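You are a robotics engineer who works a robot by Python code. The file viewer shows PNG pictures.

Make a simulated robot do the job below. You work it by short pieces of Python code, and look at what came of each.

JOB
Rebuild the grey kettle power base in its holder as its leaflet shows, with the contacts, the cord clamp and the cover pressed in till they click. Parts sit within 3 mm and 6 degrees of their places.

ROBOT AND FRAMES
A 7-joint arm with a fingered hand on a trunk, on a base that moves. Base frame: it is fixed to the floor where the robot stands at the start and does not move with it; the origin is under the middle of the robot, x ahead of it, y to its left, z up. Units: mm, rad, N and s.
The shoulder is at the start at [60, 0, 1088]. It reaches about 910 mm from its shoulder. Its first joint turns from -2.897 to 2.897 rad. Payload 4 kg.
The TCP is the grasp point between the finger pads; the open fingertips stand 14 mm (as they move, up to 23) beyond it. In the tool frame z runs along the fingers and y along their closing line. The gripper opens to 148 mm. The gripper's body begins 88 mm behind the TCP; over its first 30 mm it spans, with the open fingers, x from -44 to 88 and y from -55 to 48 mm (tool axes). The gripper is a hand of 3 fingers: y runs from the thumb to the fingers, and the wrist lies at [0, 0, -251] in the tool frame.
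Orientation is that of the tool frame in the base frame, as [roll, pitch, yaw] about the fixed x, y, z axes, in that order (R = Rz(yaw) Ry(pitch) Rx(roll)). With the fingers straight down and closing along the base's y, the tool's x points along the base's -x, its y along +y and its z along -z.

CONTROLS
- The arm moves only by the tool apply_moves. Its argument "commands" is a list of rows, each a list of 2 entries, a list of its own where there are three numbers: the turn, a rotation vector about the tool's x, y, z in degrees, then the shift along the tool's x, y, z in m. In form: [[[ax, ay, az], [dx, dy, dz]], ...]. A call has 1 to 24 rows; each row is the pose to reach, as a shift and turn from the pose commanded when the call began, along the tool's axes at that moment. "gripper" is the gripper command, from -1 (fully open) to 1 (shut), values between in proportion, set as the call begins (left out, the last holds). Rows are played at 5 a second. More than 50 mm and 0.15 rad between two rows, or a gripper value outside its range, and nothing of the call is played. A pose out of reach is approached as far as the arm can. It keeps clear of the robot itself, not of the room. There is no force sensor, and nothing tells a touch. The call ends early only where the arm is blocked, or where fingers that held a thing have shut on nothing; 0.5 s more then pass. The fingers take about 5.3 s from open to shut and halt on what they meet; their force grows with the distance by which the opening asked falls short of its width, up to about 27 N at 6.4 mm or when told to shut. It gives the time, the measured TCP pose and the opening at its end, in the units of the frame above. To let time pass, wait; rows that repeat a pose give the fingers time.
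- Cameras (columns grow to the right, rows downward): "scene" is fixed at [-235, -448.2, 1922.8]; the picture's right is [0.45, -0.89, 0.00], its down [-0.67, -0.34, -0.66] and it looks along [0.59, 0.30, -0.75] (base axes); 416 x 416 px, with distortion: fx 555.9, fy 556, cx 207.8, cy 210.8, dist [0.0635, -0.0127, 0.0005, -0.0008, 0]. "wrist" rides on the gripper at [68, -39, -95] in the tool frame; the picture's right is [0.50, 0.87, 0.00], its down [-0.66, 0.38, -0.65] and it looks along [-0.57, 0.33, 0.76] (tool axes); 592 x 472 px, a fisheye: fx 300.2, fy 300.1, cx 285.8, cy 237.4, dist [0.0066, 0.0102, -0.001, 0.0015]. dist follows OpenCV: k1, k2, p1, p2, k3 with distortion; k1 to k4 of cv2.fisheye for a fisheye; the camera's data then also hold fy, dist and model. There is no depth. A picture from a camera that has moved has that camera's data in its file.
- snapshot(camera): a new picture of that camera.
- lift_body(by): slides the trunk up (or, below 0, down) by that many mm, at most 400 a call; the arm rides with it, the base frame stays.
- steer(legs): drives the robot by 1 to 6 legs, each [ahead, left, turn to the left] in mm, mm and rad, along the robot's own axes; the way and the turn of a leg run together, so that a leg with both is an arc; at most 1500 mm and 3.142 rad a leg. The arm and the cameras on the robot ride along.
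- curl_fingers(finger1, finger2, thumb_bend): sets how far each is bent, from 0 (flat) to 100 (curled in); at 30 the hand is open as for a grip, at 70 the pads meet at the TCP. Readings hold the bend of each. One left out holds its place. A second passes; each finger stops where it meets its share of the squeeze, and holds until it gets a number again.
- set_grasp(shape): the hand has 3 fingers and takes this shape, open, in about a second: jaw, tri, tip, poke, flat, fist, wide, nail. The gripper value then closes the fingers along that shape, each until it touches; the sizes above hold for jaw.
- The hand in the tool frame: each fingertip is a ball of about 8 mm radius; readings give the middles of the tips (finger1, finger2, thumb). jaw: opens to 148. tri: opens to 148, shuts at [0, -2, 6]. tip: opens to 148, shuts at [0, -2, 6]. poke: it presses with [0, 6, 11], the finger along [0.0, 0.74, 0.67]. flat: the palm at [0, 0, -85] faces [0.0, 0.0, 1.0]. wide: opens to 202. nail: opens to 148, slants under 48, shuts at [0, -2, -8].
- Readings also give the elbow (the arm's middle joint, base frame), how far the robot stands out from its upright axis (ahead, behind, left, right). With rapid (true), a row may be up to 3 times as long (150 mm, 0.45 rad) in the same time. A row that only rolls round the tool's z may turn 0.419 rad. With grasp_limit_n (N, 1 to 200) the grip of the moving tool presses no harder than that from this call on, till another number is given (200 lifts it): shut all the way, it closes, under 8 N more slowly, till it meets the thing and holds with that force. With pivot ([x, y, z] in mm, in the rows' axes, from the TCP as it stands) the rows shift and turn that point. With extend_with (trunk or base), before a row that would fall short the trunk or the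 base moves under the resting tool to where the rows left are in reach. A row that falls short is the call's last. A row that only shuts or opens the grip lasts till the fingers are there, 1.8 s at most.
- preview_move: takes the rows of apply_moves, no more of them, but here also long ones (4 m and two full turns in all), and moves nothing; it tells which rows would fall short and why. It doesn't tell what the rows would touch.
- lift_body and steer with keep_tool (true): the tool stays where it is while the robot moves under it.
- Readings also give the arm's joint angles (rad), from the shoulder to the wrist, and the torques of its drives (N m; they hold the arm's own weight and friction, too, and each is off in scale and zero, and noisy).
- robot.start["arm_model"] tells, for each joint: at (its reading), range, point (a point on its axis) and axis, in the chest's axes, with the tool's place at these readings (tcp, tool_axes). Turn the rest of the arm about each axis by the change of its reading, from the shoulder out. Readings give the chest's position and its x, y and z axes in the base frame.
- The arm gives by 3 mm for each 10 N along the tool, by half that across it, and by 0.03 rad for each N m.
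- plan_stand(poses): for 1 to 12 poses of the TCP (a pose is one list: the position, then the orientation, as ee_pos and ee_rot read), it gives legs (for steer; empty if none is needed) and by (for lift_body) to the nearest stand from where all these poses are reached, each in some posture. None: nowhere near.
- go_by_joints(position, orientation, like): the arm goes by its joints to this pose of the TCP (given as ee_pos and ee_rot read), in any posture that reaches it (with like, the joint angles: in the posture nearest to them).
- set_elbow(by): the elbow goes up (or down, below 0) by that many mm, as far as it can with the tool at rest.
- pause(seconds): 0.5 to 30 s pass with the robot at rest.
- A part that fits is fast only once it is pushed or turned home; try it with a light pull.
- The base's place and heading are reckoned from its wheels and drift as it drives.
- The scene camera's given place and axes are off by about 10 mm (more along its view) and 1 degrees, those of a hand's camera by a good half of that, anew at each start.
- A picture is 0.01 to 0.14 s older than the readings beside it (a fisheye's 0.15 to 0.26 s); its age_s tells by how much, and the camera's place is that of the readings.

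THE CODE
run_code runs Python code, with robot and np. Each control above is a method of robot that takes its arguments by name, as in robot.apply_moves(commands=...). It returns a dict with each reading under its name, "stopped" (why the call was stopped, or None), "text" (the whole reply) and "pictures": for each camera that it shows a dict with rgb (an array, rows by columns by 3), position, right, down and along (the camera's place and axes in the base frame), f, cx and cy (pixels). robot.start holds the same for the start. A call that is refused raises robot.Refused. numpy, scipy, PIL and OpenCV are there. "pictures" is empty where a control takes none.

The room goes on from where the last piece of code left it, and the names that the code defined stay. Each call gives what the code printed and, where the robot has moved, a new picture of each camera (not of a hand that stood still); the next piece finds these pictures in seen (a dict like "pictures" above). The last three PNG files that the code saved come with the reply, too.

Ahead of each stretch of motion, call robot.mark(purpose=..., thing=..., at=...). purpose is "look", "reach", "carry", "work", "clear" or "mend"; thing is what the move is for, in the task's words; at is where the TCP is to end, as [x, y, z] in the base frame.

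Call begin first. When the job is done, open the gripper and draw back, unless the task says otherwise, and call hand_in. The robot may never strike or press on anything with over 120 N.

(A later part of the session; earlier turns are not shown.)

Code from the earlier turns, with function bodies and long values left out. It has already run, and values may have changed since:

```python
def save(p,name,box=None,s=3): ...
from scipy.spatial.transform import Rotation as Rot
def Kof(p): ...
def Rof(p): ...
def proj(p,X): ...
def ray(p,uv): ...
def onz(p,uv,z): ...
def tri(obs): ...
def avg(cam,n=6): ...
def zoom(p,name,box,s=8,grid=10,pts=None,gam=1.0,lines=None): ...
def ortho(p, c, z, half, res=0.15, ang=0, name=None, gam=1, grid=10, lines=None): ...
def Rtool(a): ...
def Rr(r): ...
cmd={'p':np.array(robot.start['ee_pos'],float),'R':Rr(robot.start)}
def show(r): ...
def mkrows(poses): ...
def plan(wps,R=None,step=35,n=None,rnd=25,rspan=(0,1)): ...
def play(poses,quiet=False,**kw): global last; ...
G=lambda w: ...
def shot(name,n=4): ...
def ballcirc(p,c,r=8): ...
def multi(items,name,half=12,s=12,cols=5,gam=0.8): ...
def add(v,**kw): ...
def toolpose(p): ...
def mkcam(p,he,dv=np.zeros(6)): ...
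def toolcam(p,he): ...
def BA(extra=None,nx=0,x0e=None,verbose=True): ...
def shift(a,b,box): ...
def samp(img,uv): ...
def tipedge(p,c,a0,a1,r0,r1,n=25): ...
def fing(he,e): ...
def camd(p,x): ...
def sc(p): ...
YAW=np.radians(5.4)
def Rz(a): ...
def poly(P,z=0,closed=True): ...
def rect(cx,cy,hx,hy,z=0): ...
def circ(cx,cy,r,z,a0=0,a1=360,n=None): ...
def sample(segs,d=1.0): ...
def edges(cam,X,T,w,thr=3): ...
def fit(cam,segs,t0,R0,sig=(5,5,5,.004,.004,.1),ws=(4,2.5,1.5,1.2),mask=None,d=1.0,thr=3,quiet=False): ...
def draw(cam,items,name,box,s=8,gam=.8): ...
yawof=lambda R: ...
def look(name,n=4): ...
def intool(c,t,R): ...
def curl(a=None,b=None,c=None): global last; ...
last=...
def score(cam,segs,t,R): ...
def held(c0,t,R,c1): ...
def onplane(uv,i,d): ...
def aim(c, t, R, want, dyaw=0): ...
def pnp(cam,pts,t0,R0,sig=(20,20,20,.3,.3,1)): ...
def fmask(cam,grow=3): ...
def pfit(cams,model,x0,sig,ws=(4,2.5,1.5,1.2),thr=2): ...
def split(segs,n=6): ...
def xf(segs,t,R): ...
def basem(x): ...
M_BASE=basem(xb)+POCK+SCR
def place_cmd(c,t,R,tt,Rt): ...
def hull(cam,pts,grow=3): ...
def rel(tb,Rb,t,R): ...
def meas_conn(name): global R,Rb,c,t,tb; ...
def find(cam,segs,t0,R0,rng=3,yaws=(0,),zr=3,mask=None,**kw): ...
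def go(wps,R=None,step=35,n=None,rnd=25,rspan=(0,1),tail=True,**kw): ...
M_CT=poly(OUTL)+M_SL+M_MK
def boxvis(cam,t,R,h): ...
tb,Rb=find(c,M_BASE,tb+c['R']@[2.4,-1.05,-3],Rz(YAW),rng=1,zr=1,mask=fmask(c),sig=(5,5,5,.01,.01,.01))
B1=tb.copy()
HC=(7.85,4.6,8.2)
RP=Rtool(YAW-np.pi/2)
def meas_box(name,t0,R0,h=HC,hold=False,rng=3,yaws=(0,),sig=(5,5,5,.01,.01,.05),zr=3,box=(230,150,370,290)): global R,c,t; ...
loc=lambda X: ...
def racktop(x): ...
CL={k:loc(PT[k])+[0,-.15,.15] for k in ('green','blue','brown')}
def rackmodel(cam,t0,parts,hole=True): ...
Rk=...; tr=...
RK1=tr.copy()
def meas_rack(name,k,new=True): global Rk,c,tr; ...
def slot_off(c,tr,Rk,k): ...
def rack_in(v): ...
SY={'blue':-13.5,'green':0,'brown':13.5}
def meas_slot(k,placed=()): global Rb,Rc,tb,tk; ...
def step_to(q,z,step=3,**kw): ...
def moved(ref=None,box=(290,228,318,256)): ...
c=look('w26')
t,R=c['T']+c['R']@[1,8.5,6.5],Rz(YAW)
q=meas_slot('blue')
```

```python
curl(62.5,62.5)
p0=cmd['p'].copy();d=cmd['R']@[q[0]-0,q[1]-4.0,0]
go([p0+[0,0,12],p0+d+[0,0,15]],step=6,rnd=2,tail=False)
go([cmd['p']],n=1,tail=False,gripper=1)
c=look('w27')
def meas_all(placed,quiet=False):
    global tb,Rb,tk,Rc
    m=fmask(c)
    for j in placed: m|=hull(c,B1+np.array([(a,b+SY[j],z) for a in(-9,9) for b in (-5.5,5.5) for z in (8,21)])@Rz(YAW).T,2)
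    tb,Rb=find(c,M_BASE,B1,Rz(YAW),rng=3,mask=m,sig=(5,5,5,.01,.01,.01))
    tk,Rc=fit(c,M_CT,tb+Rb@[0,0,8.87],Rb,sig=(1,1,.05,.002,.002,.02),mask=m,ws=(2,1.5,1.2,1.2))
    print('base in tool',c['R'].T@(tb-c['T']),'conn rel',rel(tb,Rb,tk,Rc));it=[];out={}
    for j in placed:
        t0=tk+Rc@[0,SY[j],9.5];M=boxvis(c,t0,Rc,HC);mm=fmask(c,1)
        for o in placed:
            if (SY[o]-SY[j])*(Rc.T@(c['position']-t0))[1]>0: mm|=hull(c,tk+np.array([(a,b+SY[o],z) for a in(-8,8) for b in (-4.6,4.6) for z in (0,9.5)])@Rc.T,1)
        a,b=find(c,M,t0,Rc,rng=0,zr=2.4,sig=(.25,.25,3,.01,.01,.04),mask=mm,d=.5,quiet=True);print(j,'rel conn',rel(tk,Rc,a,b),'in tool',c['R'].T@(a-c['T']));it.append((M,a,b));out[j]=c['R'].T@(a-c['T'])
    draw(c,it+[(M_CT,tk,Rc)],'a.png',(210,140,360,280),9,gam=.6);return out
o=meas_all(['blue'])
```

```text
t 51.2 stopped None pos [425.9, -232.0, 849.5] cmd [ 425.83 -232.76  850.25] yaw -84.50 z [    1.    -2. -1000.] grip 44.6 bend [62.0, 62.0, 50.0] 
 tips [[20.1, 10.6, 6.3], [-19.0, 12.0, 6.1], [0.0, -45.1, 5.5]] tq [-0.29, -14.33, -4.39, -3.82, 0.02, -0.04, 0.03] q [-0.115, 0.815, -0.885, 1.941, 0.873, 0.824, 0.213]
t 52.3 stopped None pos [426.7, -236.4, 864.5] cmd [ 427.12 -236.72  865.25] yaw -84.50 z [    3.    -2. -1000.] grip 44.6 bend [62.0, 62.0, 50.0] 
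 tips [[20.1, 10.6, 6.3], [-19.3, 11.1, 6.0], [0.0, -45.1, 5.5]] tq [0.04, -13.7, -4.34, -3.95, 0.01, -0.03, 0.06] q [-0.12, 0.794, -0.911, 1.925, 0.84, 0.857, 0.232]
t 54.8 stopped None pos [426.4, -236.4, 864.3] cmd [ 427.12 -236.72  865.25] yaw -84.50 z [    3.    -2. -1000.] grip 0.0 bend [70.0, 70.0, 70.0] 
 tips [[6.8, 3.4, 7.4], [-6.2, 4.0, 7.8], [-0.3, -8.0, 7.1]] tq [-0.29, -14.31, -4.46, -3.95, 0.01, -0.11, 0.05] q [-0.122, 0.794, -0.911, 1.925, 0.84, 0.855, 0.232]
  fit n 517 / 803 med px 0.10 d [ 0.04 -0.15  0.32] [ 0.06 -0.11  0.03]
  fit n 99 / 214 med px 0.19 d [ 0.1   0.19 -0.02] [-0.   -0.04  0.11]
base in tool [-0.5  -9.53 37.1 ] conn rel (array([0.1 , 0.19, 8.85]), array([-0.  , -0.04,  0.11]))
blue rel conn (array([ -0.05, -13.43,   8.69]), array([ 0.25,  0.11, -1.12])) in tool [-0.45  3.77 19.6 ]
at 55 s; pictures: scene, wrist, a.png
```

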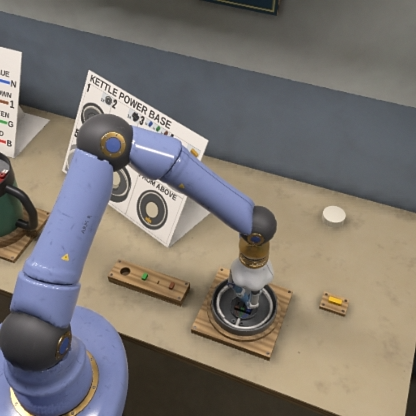

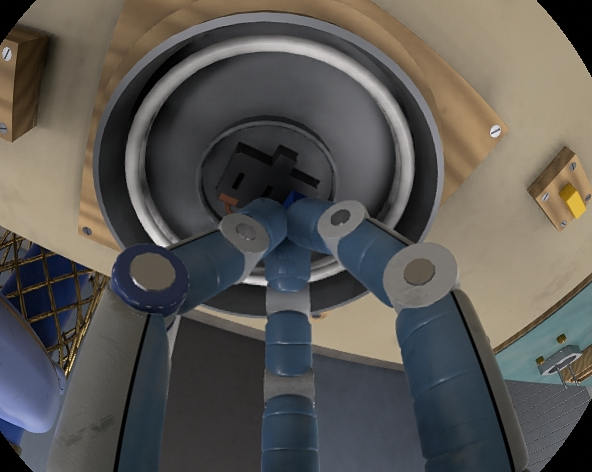

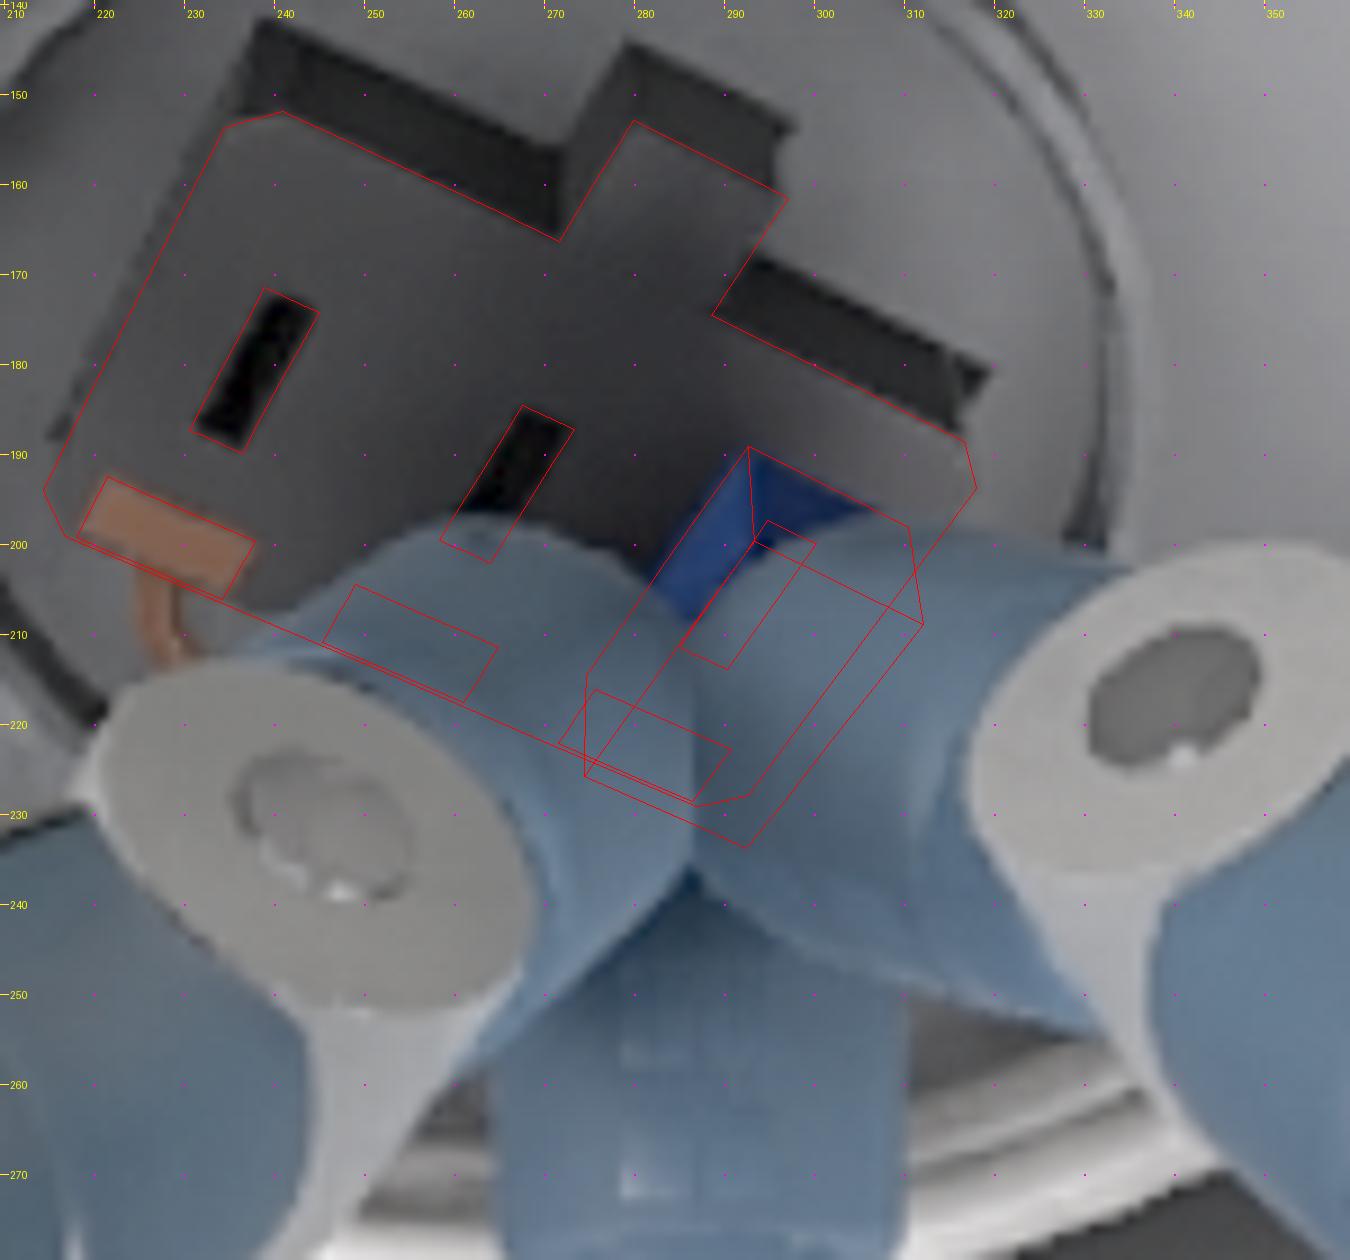

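```python
AM=robot.start['arm_model']
def jac(r):
    q=np.array(r['joint angles'])-AM['at'];Rm=np.eye(3);tm=np.zeros(3);ax=[];pt=[]
    for i in range(7):
        a=Rm@AM['axis'][i];p=Rm@AM['point'][i]+tm;ax.append(a);pt.append(p);Q=Rot.from_rotvec(a*q[i]).as_matrix();Rm=Q@Rm;tm=Q@(tm-p)+p
    tcp=Rm@AM['tcp']+tm;return np.array([np.cross(a,tcp-p)/1000 for a,p in zip(ax,pt)])
def force(r,r0): return -np.linalg.lstsq(jac(r),np.array(r['joint torques'])-r0['joint torques'],rcond=None)[0]
r0=last;p0=cmd['p'].copy();d=cmd['R']@[o['blue'][0],o['blue'][1]-3.7,o['blue'][2]-14.7]
robot.mark(purpose='work',thing='blue contact',at=(p0+d).tolist())
r=go([p0+d,p0+d-[0,0,9]],step=3.5,rnd=1);print('force',force(r,r0))
c=look('w28');o=meas_all(['blue'])
```

```text
t 56.7 stopped None pos [426.9, -238.1, 857.6] cmd [ 426.67 -236.83  851.36] yaw -84.50 z [    5.    -7. -1000.] grip 0.0 bend [70.0, 70.0, 70.0] 
 tips [[6.1, 2.8, 6.0], [-6.6, 1.9, 6.2], [0.1, -9.7, 5.7]] tq [-1.04, -6.8, 0.89, 0.11, 0.36, 0.5, 0.01] q [-0.11, 0.805, -0.895, 1.927, 0.853, 0.836, 0.222]
force [-0.73 -1.8  22.61]
  fit n 514 / 803 med px 0.10 d [ 0.13 -0.06 -0.08] [ 0.05 -0.07  0.06]
  fit n 98 / 214 med px 0.21 d [ 0.16  0.13 -0.02] [-0.02 -0.04  0.05]
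base in tool [  0.11 -11.22  30.96] conn rel (array([0.16, 0.13, 8.85]), array([-0.02, -0.04,  0.05]))
blue rel conn (array([  0.01, -13.49,   8.38]), array([ 0.1 ,  0.07, -1.54])) in tool [ 0.34  2.31 13.84]
at 57 s; pictures: scene, wrist, a.png
```

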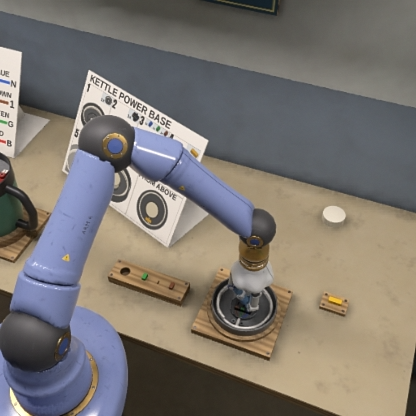

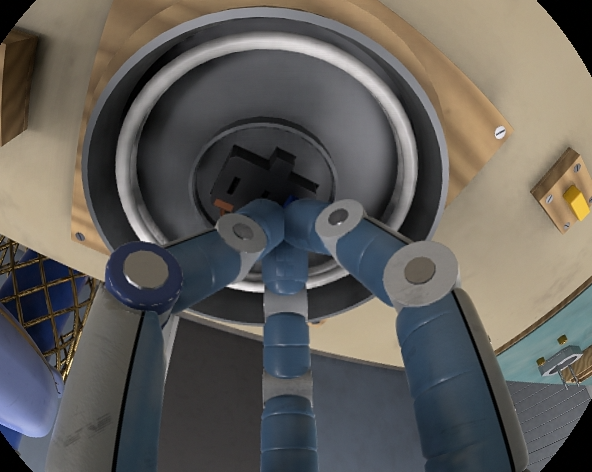

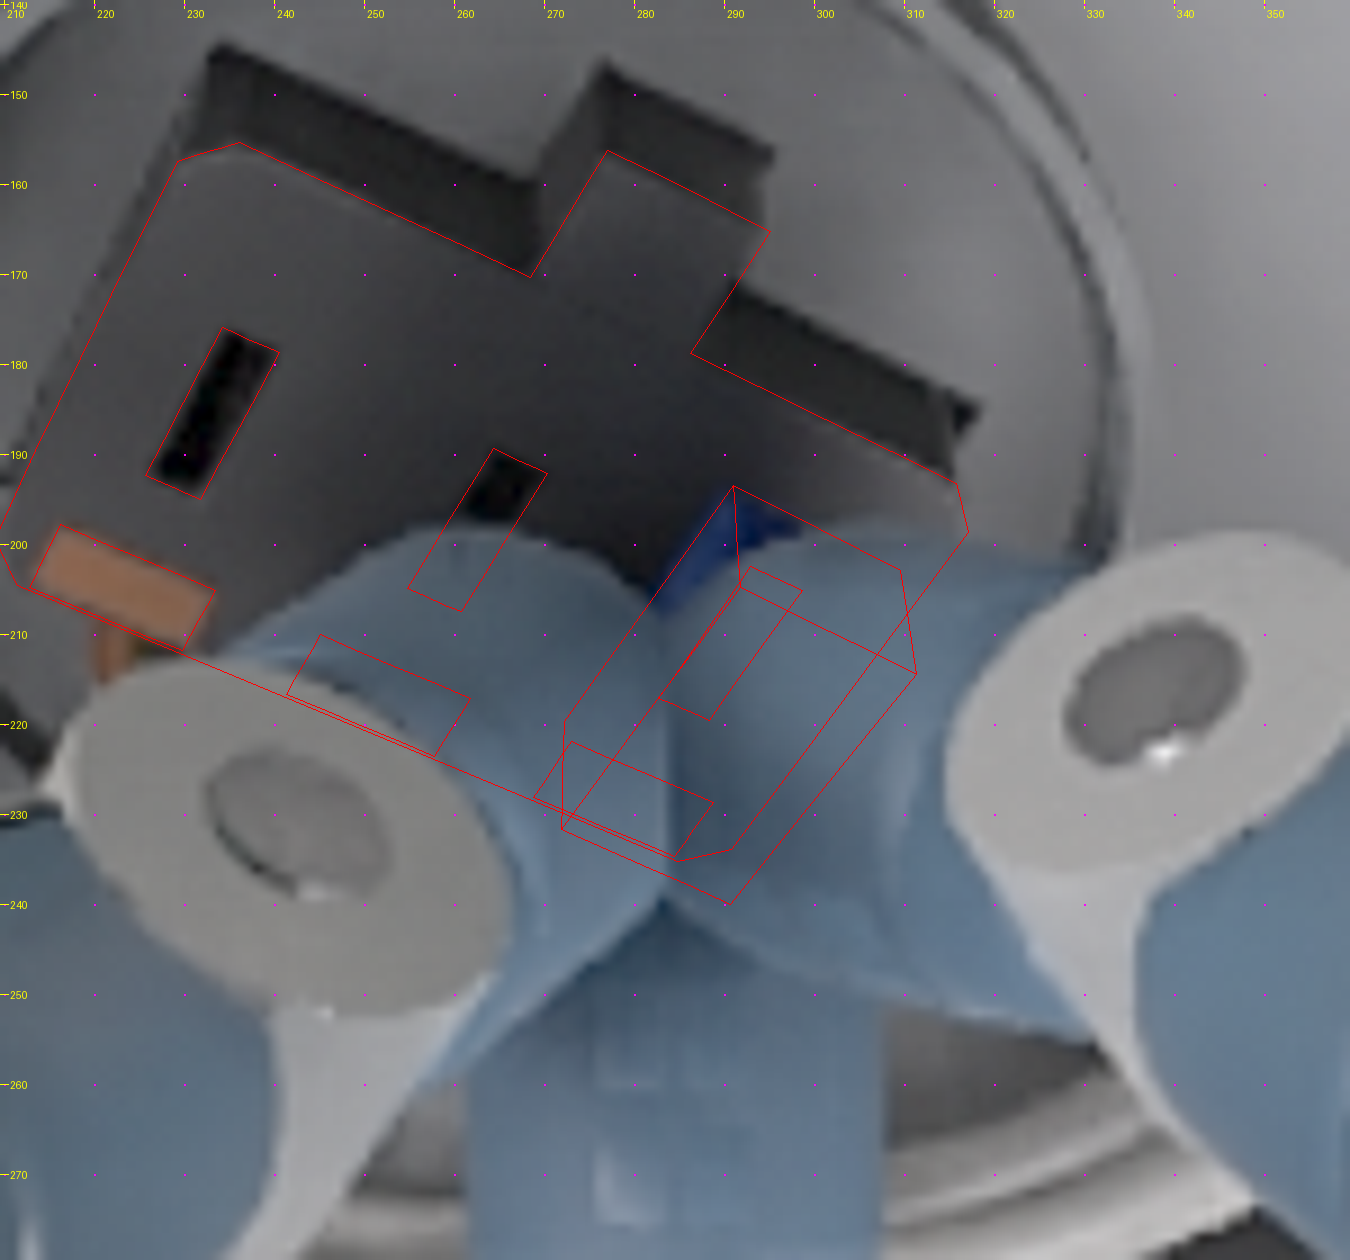

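```python
pc=p0+d   # commanded place of first touch: top at tool (0,3.7,14.7)
pg=pc+cmd['R']@[0,3.7-8.7,14.7-5.0]
robot.mark(purpose='work',thing='blue contact (test pull)',at=pg.tolist())
go([pc+[0,0,3]],step=6,tail=False)
go([[pg[0],pg[1],pc[2]+3]],n=4,tail=False,gripper=G(30))
go([pg],step=5)
c=look('w29');o=meas_all(['blue'])
```

```text
t 57.7 stopped None pos [426.5, -236.1, 862.8] cmd [ 426.67 -236.83  863.36] yaw -84.44 z [    2.    -2. -1000.] grip 0.0 bend [70.0, 70.0, 70.0] 
 tips [[5.9, 3.2, 5.5], [-6.6, 3.0, 5.4], [0.2, -7.7, 5.6]] tq [-0.36, -14.41, -4.13, -3.7, 0.04, -0.12, 0.02] q [-0.117, 0.792, -0.904, 1.929, 0.84, 0.848, 0.232]
t 58.6 stopped None pos [426.5, -231.4, 863.5] cmd [ 426.2  -231.85  863.36] yaw -84.44 z [    0.    -3. -1000.] grip 31.4 bend [61.0, 61.0, 62.0] 
 tips [[20.9, 12.1, 5.8], [-21.1, 11.7, 6.0], [-0.4, -23.2, 5.6]] tq [-0.29, -14.38, -4.38, -3.88, 0.0, -0.04, 0.07] q [-0.127, 0.789, -0.902, 1.937, 0.84, 0.843, 0.237]
t 59.9 stopped None pos [426.8, -232.2, 850.8] cmd [ 426.2  -231.85  850.66] yaw -84.44 z [    0.    -1. -1000.] grip 30.3 bend [62.0, 62.0, 62.0] 
 tips [[20.5, 11.7, 6.1], [-20.2, 12.6, 5.7], [1.3, -23.1, 6.3]] tq [-0.16, -14.52, -4.38, -3.54, 0.09, -0.1, 0.01] q [-0.119, 0.819, -0.89, 1.939, 0.878, 0.829, 0.209]
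  fit n 511 / 803 med px 0.10 d [-0.04  0.01 -0.19] [ 0.1  -0.1   0.12]
  fit n 82 / 214 med px 0.20 d [ 0.27  0.44 -0.02] [ 0.01 -0.11  0.14]
base in tool [-0.56 -4.69 23.13] conn rel (array([0.27, 0.44, 8.85]), array([ 0.01, -0.11,  0.14]))
blue rel conn (array([ -0.22, -13.7 ,   8.66]), array([ 0.7 , -0.36, -0.43])) in tool [-0.51  8.61  5.66]
at 60 s; pictures: scene, wrist, a.png
```

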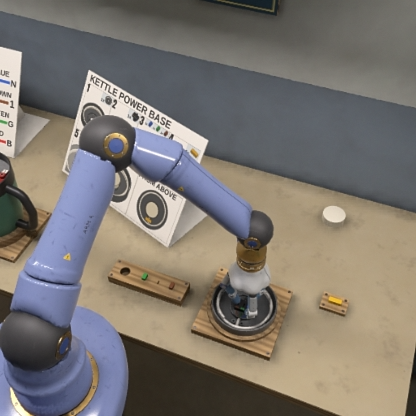

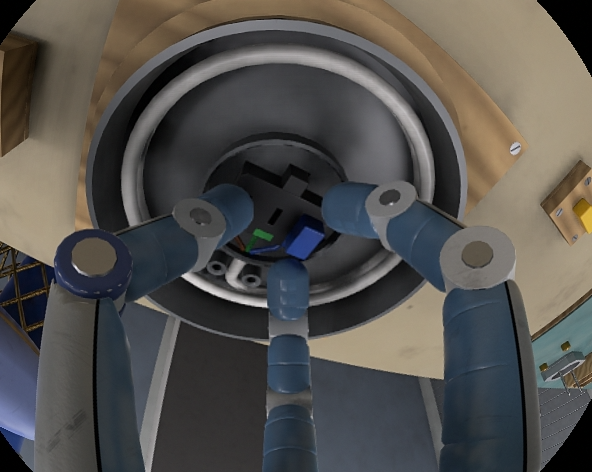

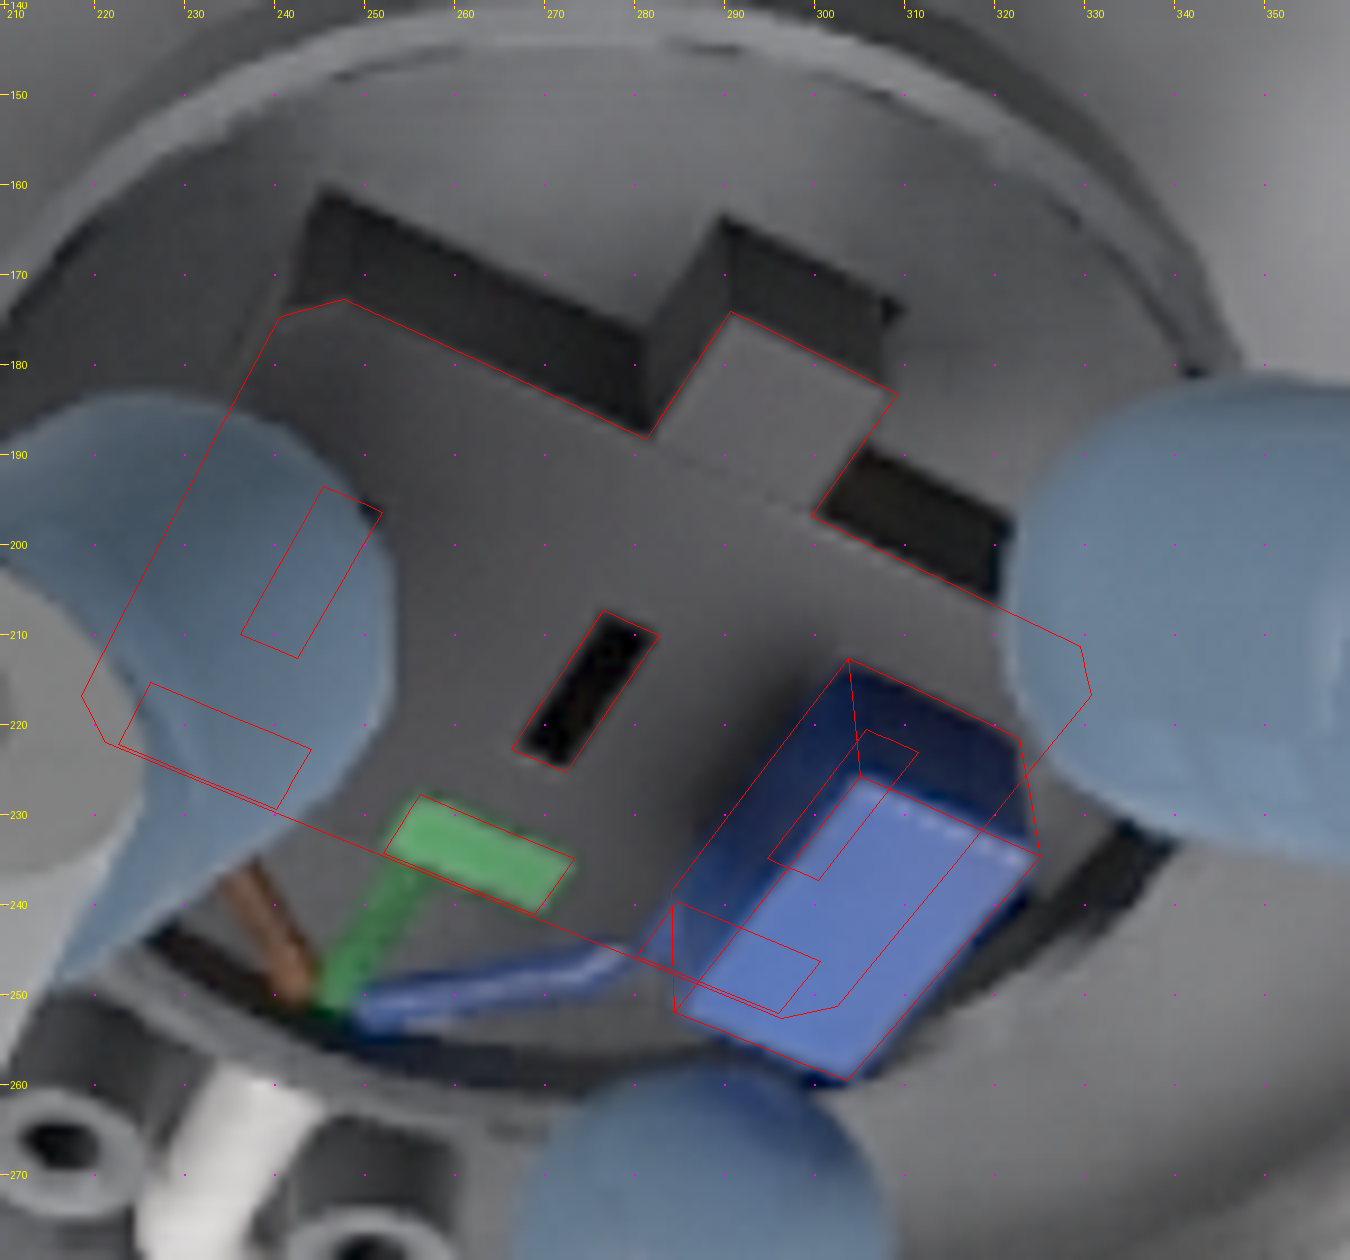

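```python
curl(66.5,66.5);r0=last
pg=cmd['p'].copy()
r=go([pg+[0,0,3.2]],n=4);print(force(r,r0))
def pull_meas(name,placed):
    global c,tb,Rb,tk,Rc
    c=look(name);m=fmask(c)
    for j in placed: m|=hull(c,B1+np.array([(a,b+SY[j],z) for a in(-9,9) for b in (-5.5,5.5) for z in (8,21)])@Rz(YAW).T,2)
    tb,Rb=find(c,M_BASE,B1,Rz(YAW),rng=3,mask=m,sig=(5,5,5,.01,.01,.01))
    tk,Rc=find(c,M_CT,tb+Rb@[0,0,9.5],Rb,rng=.5,zr=1.8,sig=(.5,.5,2,.03,.03,.02),mask=m)
    print('base in tool',c['R'].T@(tb-c['T']),'conn rel',rel(tb,Rb,tk,Rc))
    draw(c,[(M_CT,tk,Rc)]+[(boxvis(c,tk+Rc@[0,SY[j],8.7],Rc,HC),tk+Rc@[0,SY[j],8.7],Rc) for j in placed],'a.png',(210,140,360,280),9,gam=.6)
pull_meas('w30',['blue'])
```

```text
t 61.2 stopped None pos [426.6, -232.3, 851.0] cmd [ 426.2  -231.85  850.66] yaw -84.44 z [    0.    -1. -1000.] grip 19.9 bend [65.0, 64.0, 62.0] 
 tips [[14.8, 9.4, 6.0], [-15.5, 9.4, 6.1], [1.3, -23.1, 6.3]] tq [-0.44, -14.43, -4.22, -3.89, 0.12, -0.02, 0.04] q [-0.119, 0.819, -0.892, 1.941, 0.878, 0.827, 0.211]
t 62.5 stopped None pos [425.6, -231.4, 852.3] cmd [ 426.2  -231.85  853.86] yaw -84.44 z [    2.    -0. -1000.] grip 19.6 bend [65.0, 65.0, 62.0] 
 tips [[15.1, 7.9, 8.0], [-13.7, 8.7, 6.3], [1.3, -23.1, 6.3]] tq [-0.05, -14.25, -4.43, -4.03, 0.04, -0.09, 0.03] q [-0.124, 0.812, -0.897, 1.941, 0.871, 0.833, 0.215]
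[-0.03  0.82  0.44]
  fit n 513 / 803 med px 0.10 d [-0.03  0.15  0.03] [ 0.08 -0.08 -0.04]
  fit n 78 / 214 med px 0.19 d [-0.07 -0.33 -0.25] [-2.46  2.08 -0.13]
base in tool [ 0.12 -5.85 25.57] conn rel (array([0.47, 0.12, 9.85]), array([-2.46,  2.08, -0.13]))
at 63 s; pictures: scene, wrist, a.png
```

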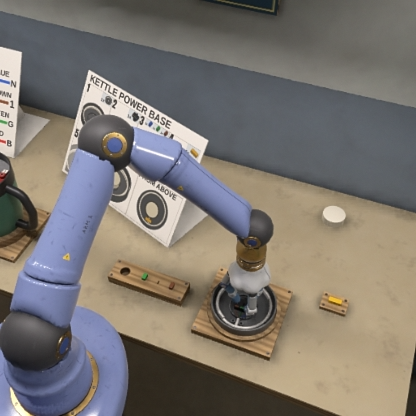

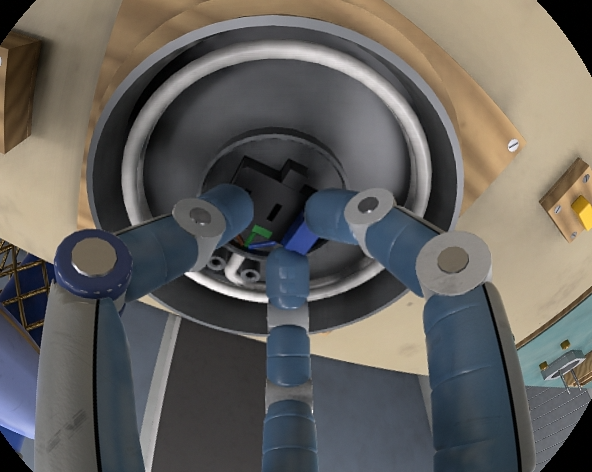

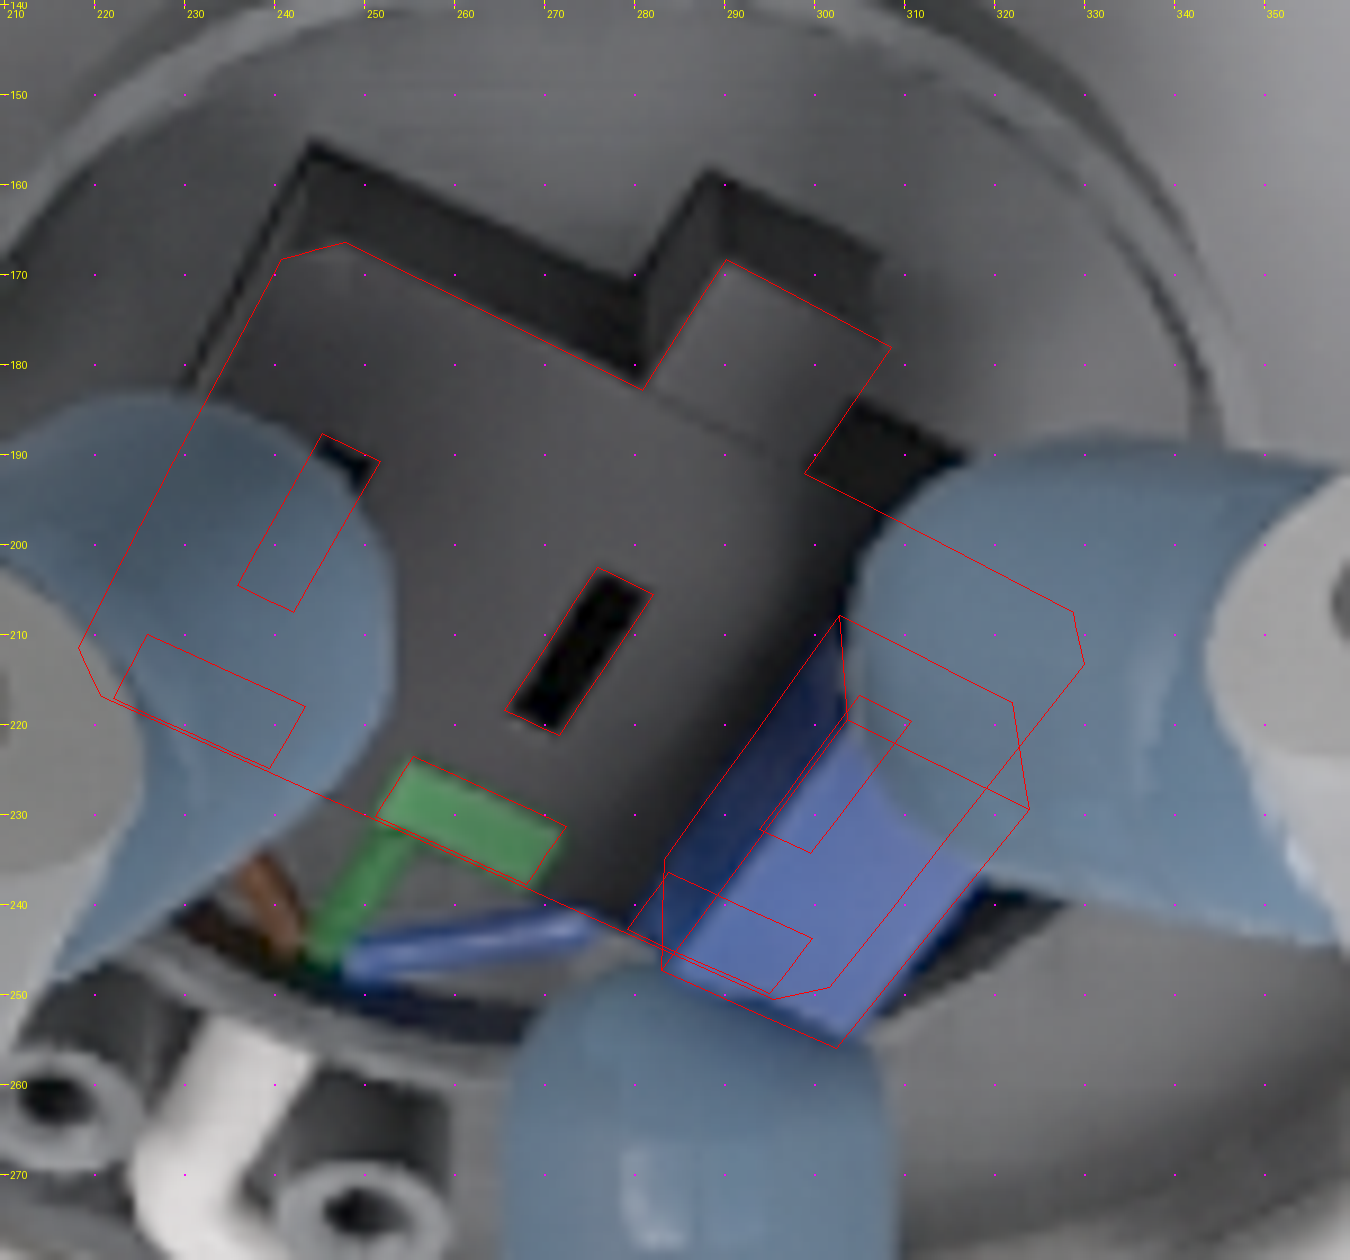

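```python
robot.mark(purpose='clear',thing='blue contact',at=(pg+[0,0,30]).tolist())
go([pg+[0,0,.6]],n=2,tail=False)
go([cmd['p']],n=1,tail=False,gripper=G(30))
def to_contact(k,name):
    tgt=RK1+Rz(YAW)@CL[k]-RP@[.6,8.4,14]-[.2,.9,-1.2]
    robot.mark(purpose='reach',thing=k+' contact',at=(tgt-[0,0,9]).tolist());p0=cmd['p'].copy()
    go([[p0[0],p0[1],890],[tgt[0],tgt[1],888],tgt],rnd=22,step=28,gripper=G(30))
    return meas_rack(name,k)
q=to_contact('green','w31')
t,R=tr+Rk@CL['green'],Rk
t,R=fit(c,boxvis(c,t,R,HC),t,R,sig=(1,1,.05,.003,.003,.1),mask=fmask(c,1),d=.5,ws=(2,1.5,1.2));print(c['R'].T@(t-c['T']),yawof(R)-yawof(c['R']))
draw(c,[(boxvis(c,t,R,HC),t,R)],'a.png',(230,150,370,290),9)
```

```text
t 63.1 stopped None pos [425.7, -232.6, 851.3] cmd [ 426.2  -231.85  851.26] yaw -84.44 z [    0.    -1. -1000.] grip 19.6 bend [65.0, 65.0, 62.0] 
 tips [[13.8, 8.6, 6.1], [-13.7, 8.7, 6.3], [1.3, -23.1, 6.3]] tq [-0.81, -14.42, -3.99, -3.74, 0.21, -0.06, 0.03] q [-0.12, 0.815, -0.892, 1.941, 0.874, 0.829, 0.213]
t 63.8 stopped None pos [425.9, -232.4, 851.3] cmd [ 426.2  -231.85  851.26] yaw -84.44 z [    0.    -1. -1000.] grip 24.4 bend [64.0, 64.0, 61.0] 
 tips [[14.7, 8.9, 7.5], [-15.8, 9.0, 6.4], [-0.4, -24.0, 5.4]] tq [-0.32, -13.73, -4.16, -4.12, 0.11, -0.07, 0.05] q [-0.12, 0.815, -0.892, 1.941, 0.874, 0.829, 0.213]
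t 67.3 stopped None pos [389.9, 24.7, 848.2] cmd [389.72  24.3  850.48] yaw -84.44 z [    0.    -3. -1000.] grip 30.6 bend [62.0, 62.0, 62.0] 
 tips [[19.3, 12.0, 5.7], [-20.2, 12.3, 6.2], [0.5, -22.5, 5.9]] tq [0.06, -11.23, -3.23, -2.97, 0.1, -0.14, 0.0] q [-0.89, 0.632, -0.937, 2.32, 0.93, 0.63, 0.709]
  fit n 547 / 752 med px 0.20 d [ 0.04  0.13 -0.  ] [-0.03 -0.31  0.11]
rack [392.8    6.59 825.41] green home in tool [ 1.36  8.8  14.98] yaw -0.0009076913568408784
  fit n 135 / 171 med px 0.20 d [ 0.09 -0.03 -0.02] [ 0.15 -0.18 -0.49]
[ 1.45  8.83 15.  ] -0.49057648689630984
at 67 s; pictures: scene, wrist, a.png
```

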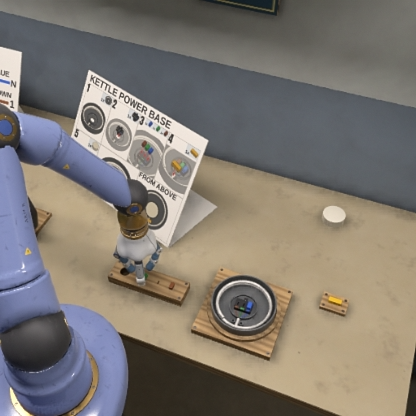

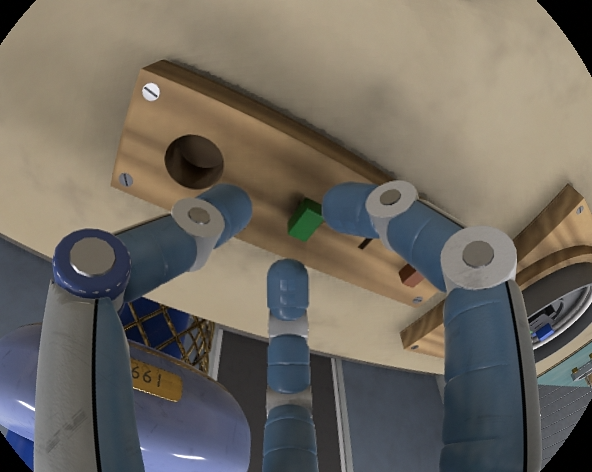

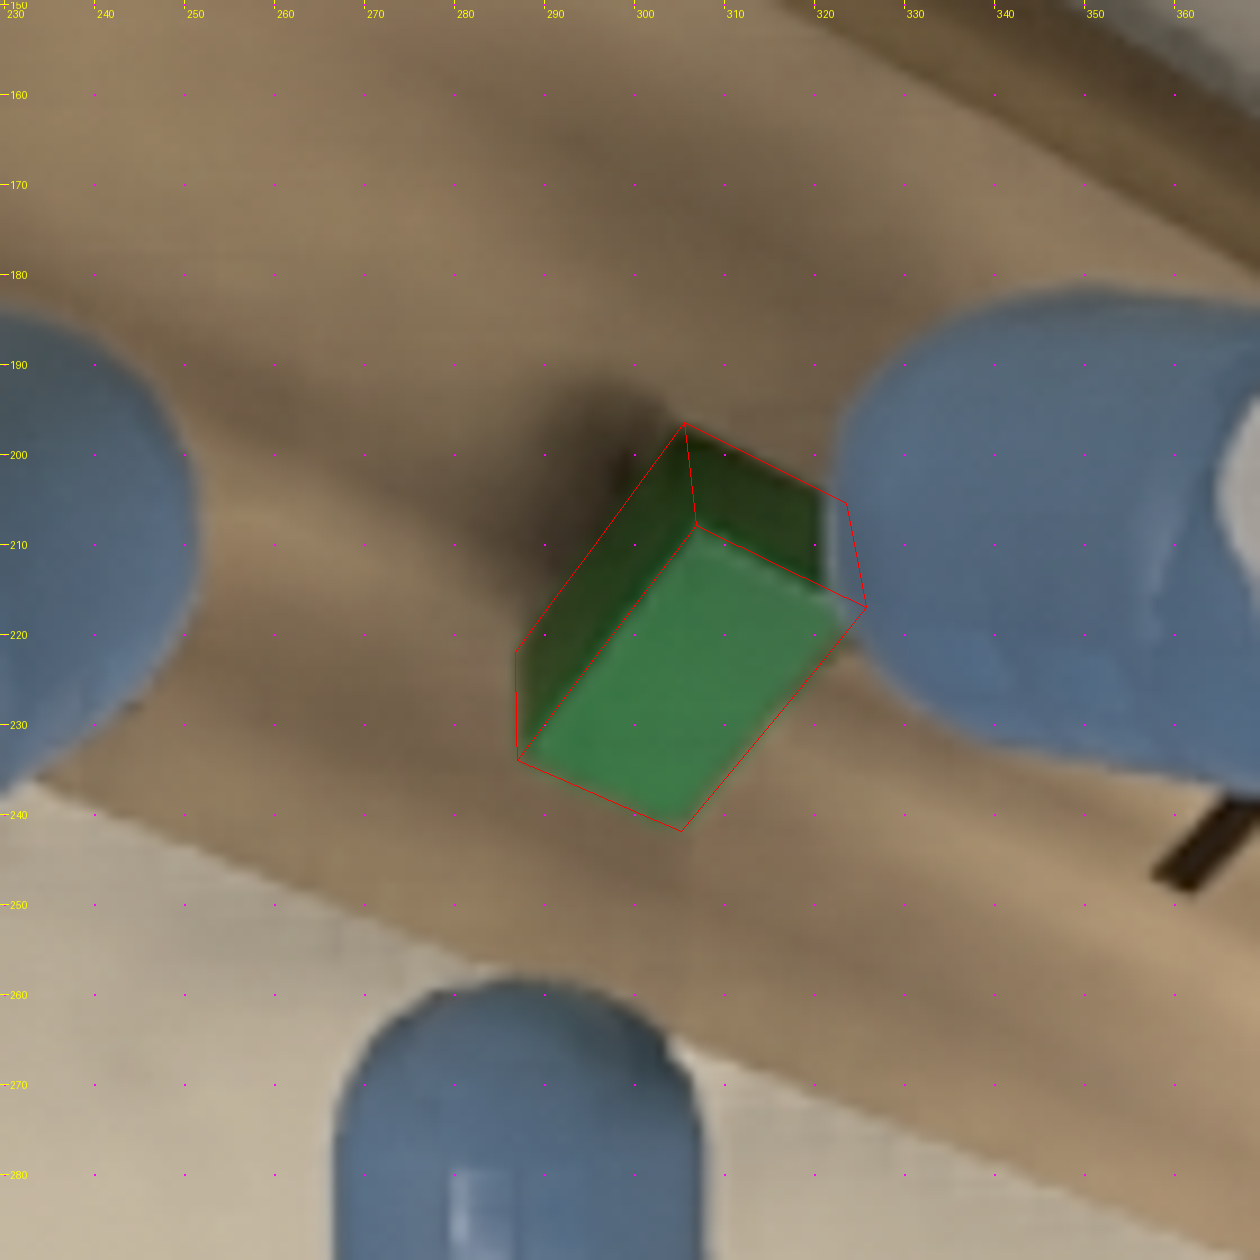

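```python
def pick_contact(k,q,name):
    global t,R
    d=q-[.4,8.5,4.9]
    go([cmd['p']+cmd['R']@(d*[1,1,.4]),cmd['p']+cmd['R']@d],step=4.5,rnd=2)
    q=meas_rack(name+'a',k)
    if abs(q[0]-.4)>.9 or abs(q[1]-8.5)>.9 or q[2]>5.7: print('off');return None
    curl(66.5,66.5)
    robot.mark(purpose='carry',thing=k+' contact',at=(B1+Rz(YAW)@[0,SY[k]+8.2,24]).tolist())
    go([cmd['p']+[0,0,6]],step=2.5)
    q=meas_rack(name+'b',k)
    t0=c['T']+c['R']@[q[0]+.6,q[1],6.2];M=boxvis(c,t0,Rk,HC)
    t,R=find(c,M,t0,Rk,rng=1.5,zr=.6,sig=(1,1,1,.04,.04,.04),mask=fmask(c,2),d=.5)
    print('part in tool',c['R'].T@(t-c['T']),np.degrees(Rot.from_matrix(Rk.T@R).as_rotvec()))
    draw(c,[(M,t,R)],'a.png',(230,150,370,290),9,gam=.6);return q
q=pick_contact('green',q,'w32')
```

```text
t 68.4 stopped None pos [391.1, 24.8, 838.5] cmd [390.7  24.1 840.4] yaw -84.44 z [    0.    -1. -1000.] grip 30.6 bend [62.0, 62.0, 62.0] 
 tips [[19.3, 12.0, 5.7], [-20.2, 12.3, 6.2], [0.5, -22.5, 5.9]] tq [-0.03, -11.5, -3.12, -2.8, 0.01, -0.13, 0.04] q [-0.857, 0.653, -0.897, 2.316, 0.967, 0.611, 0.679]
  fit n 533 / 752 med px 0.19 d [0.39 0.29 0.52] [-0.06 -0.18  0.1 ]
rack [393.14   6.78 825.33] green home in tool [0.57 8.38 4.68] yaw -0.027988511483569845
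t 69.5 stopped None pos [391.3, 23.8, 839.4] cmd [390.7  24.1 840.4] yaw -84.44 z [    0.    -3. -1000.] grip 20.4 bend [65.0, 62.0, 62.0] 
 tips [[14.7, 9.8, 6.6], [-18.1, 11.0, 6.3], [0.5, -22.5, 5.9]] tq [-0.46, -10.47, -2.81, -3.24, 0.23, -0.12, 0.04] q [-0.86, 0.653, -0.901, 2.316, 0.962, 0.614, 0.684]
t 71.1 stopped None pos [390.0, 24.6, 844.2] cmd [390.7  24.1 846.4] yaw -84.44 z [    2.    -0. -1000.] grip 19.5 bend [66.0, 63.0, 62.0] 
 tips [[14.3, 7.9, 5.8], [-18.3, 11.2, 7.2], [0.5, -22.5, 5.9]] tq [-0.25, -10.69, -3.3, -3.22, 0.03, -0.05, 0.03] q [-0.874, 0.639, -0.918, 2.316, 0.942, 0.623, 0.698]
  fit n 470 / 752 med px 0.19 d [ 0.13 -0.03  0.13] [ 0.15  0.45 -0.03]
rack [391.91   7.94 824.94] green home in tool [ 0.2   8.11 11.41] yaw -0.15284327328254843
  fit n 104 / 171 med px 0.11 d [-1.49 -0.6  -2.78] [ 1.19 -2.3   1.75]
part in tool [0.93 7.35 9.57] [ 1.19 -2.3   1.75]
at 71 s; pictures: scene, wrist, a.png
```

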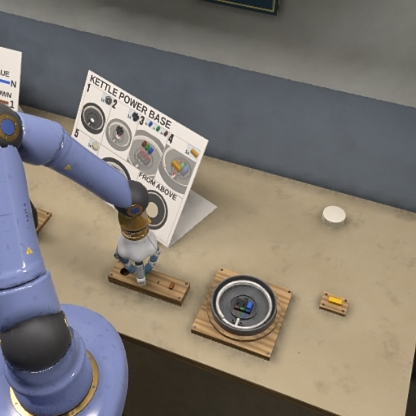

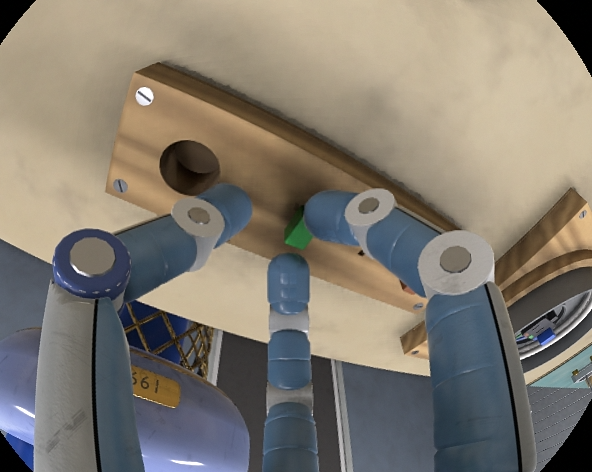

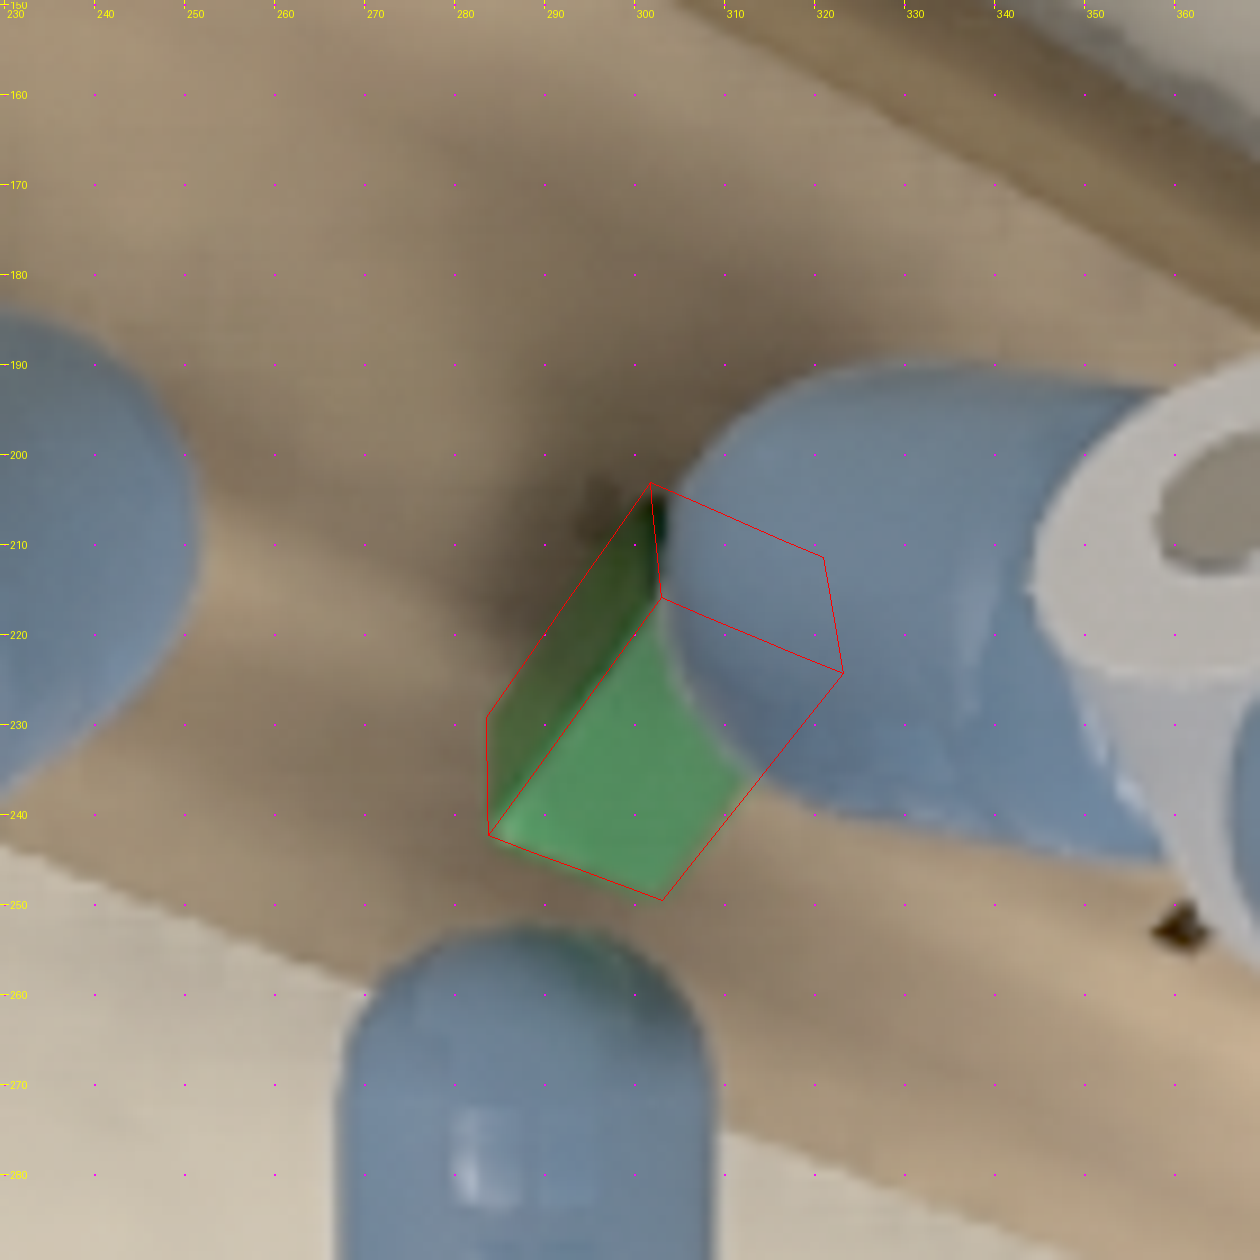

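```python
robot.mark(purpose='mend',thing='green contact',at=(cmd['p']-[0,0,5.6]).tolist())
curl(62.5,62.5)
go([cmd['p']+[0,0,-5.5]],step=3.5)
q=meas_rack('w33a','green')
```

```text
t 72.4 stopped None pos [390.0, 24.6, 844.1] cmd [390.7  24.1 846.4] yaw -84.44 z [    0.    -3. -1000.] grip 24.5 bend [62.0, 62.0, 62.0] 
 tips [[18.9, 11.4, 6.1], [-21.0, 12.6, 5.9], [0.5, -22.5, 5.9]] tq [-0.21, -11.14, -3.2, -3.1, 0.01, -0.06, 0.02] q [-0.874, 0.639, -0.918, 2.316, 0.942, 0.623, 0.698]
t 73.6 stopped None pos [392.6, 25.4, 840.0] cmd [390.7  24.1 840.9] yaw -84.44 z [    0.    -1. -1000.] grip 24.9 bend [62.0, 62.0, 62.0] 
 tips [[18.5, 12.1, 6.7], [-21.0, 12.6, 5.9], [0.5, -22.5, 5.9]] tq [0.07, -10.71, -3.09, -3.27, 0.05, -0.03, 0.02] q [-0.857, 0.651, -0.897, 2.316, 0.963, 0.611, 0.682]
  fit n 508 / 752 med px 0.20 d [-0.01  0.12  0.11] [-0.29  0.17  0.2 ]
rack [393.76   7.08 826.12] green home in tool [0.23 8.4  5.24] yaw 0.1359181313022475
at 74 s; pictures: scene, wrist
```

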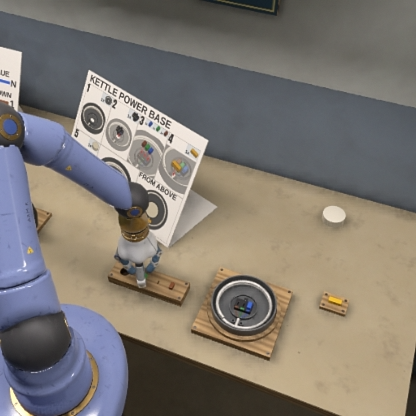

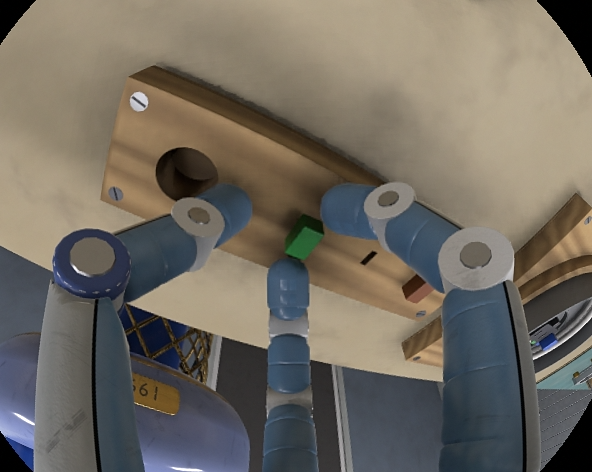

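```python
def pinch_lift(k,name):
    global t,R
    r=curl(66.5,66.5);f=np.array(r['fingertips'])
    if f[0,0]-f[1,0]>32.6 or abs(f[0,0]+f[1,0])>3: print('not closed');return None
    robot.mark(purpose='carry',thing=k+' contact',at=(B1+Rz(YAW)@[0,SY[k]+8.2,24]).tolist())
    go([cmd['p']+[0,0,6]],step=2.5)
    q=meas_rack(name+'b',k)
    t0=c['T']+c['R']@[q[0]+.6,q[1],6.2];M=boxvis(c,t0,Rk,HC)
    t,R=find(c,M,t0,Rk,rng=1.5,zr=.6,sig=(1,1,1,.04,.04,.04),mask=fmask(c,2),d=.5)
    print('part in tool',c['R'].T@(t-c['T']),np.degrees(Rot.from_matrix(Rk.T@R).as_rotvec()))
    draw(c,[(M,t,R)],'a.png',(230,150,370,290),9,gam=.6);return q
q=pinch_lift('green','w33')
```

```text
t 74.8 stopped None pos [392.7, 25.2, 840.4] cmd [390.7  24.1 840.9] yaw -84.44 z [    2.    -2. -1000.] grip 19.9 bend [65.0, 65.0, 62.0] 
 tips [[15.7, 8.3, 7.1], [-15.4, 8.1, 6.0], [0.5, -22.5, 5.9]] tq [-0.8, -11.21, -3.03, -2.78, -0.04, 0.09, 0.07] q [-0.859, 0.649, -0.897, 2.316, 0.962, 0.611, 0.684]
t 76.2 stopped None pos [390.6, 24.4, 845.3] cmd [390.7  24.1 846.9] yaw -84.44 z [    2.    -0. -1000.] grip 19.6 bend [66.0, 65.0, 62.0] 
 tips [[14.1, 8.2, 5.2], [-15.4, 8.1, 6.0], [0.5, -22.5, 5.9]] tq [-0.35, -10.49, -3.25, -3.28, 0.01, -0.06, 0.06] q [-0.874, 0.635, -0.918, 2.318, 0.939, 0.621, 0.702]
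  fit n 458 / 752 med px 0.11 d [0.09 0.03 0.18] [-0.03  0.11  0.07]
rack [392.87   6.99 825.59] green home in tool [ 0.84  8.01 11.7 ] yaw -0.005627878833043276
  fit n 99 / 171 med px 0.11 d [0.38 0.98 1.88] [-1.41 -4.13 -0.7 ]
part in tool [0.29 7.38 4.92] [-1.41 -4.13 -0.7 ]
at 76 s; pictures: scene, wrist, a.png
```

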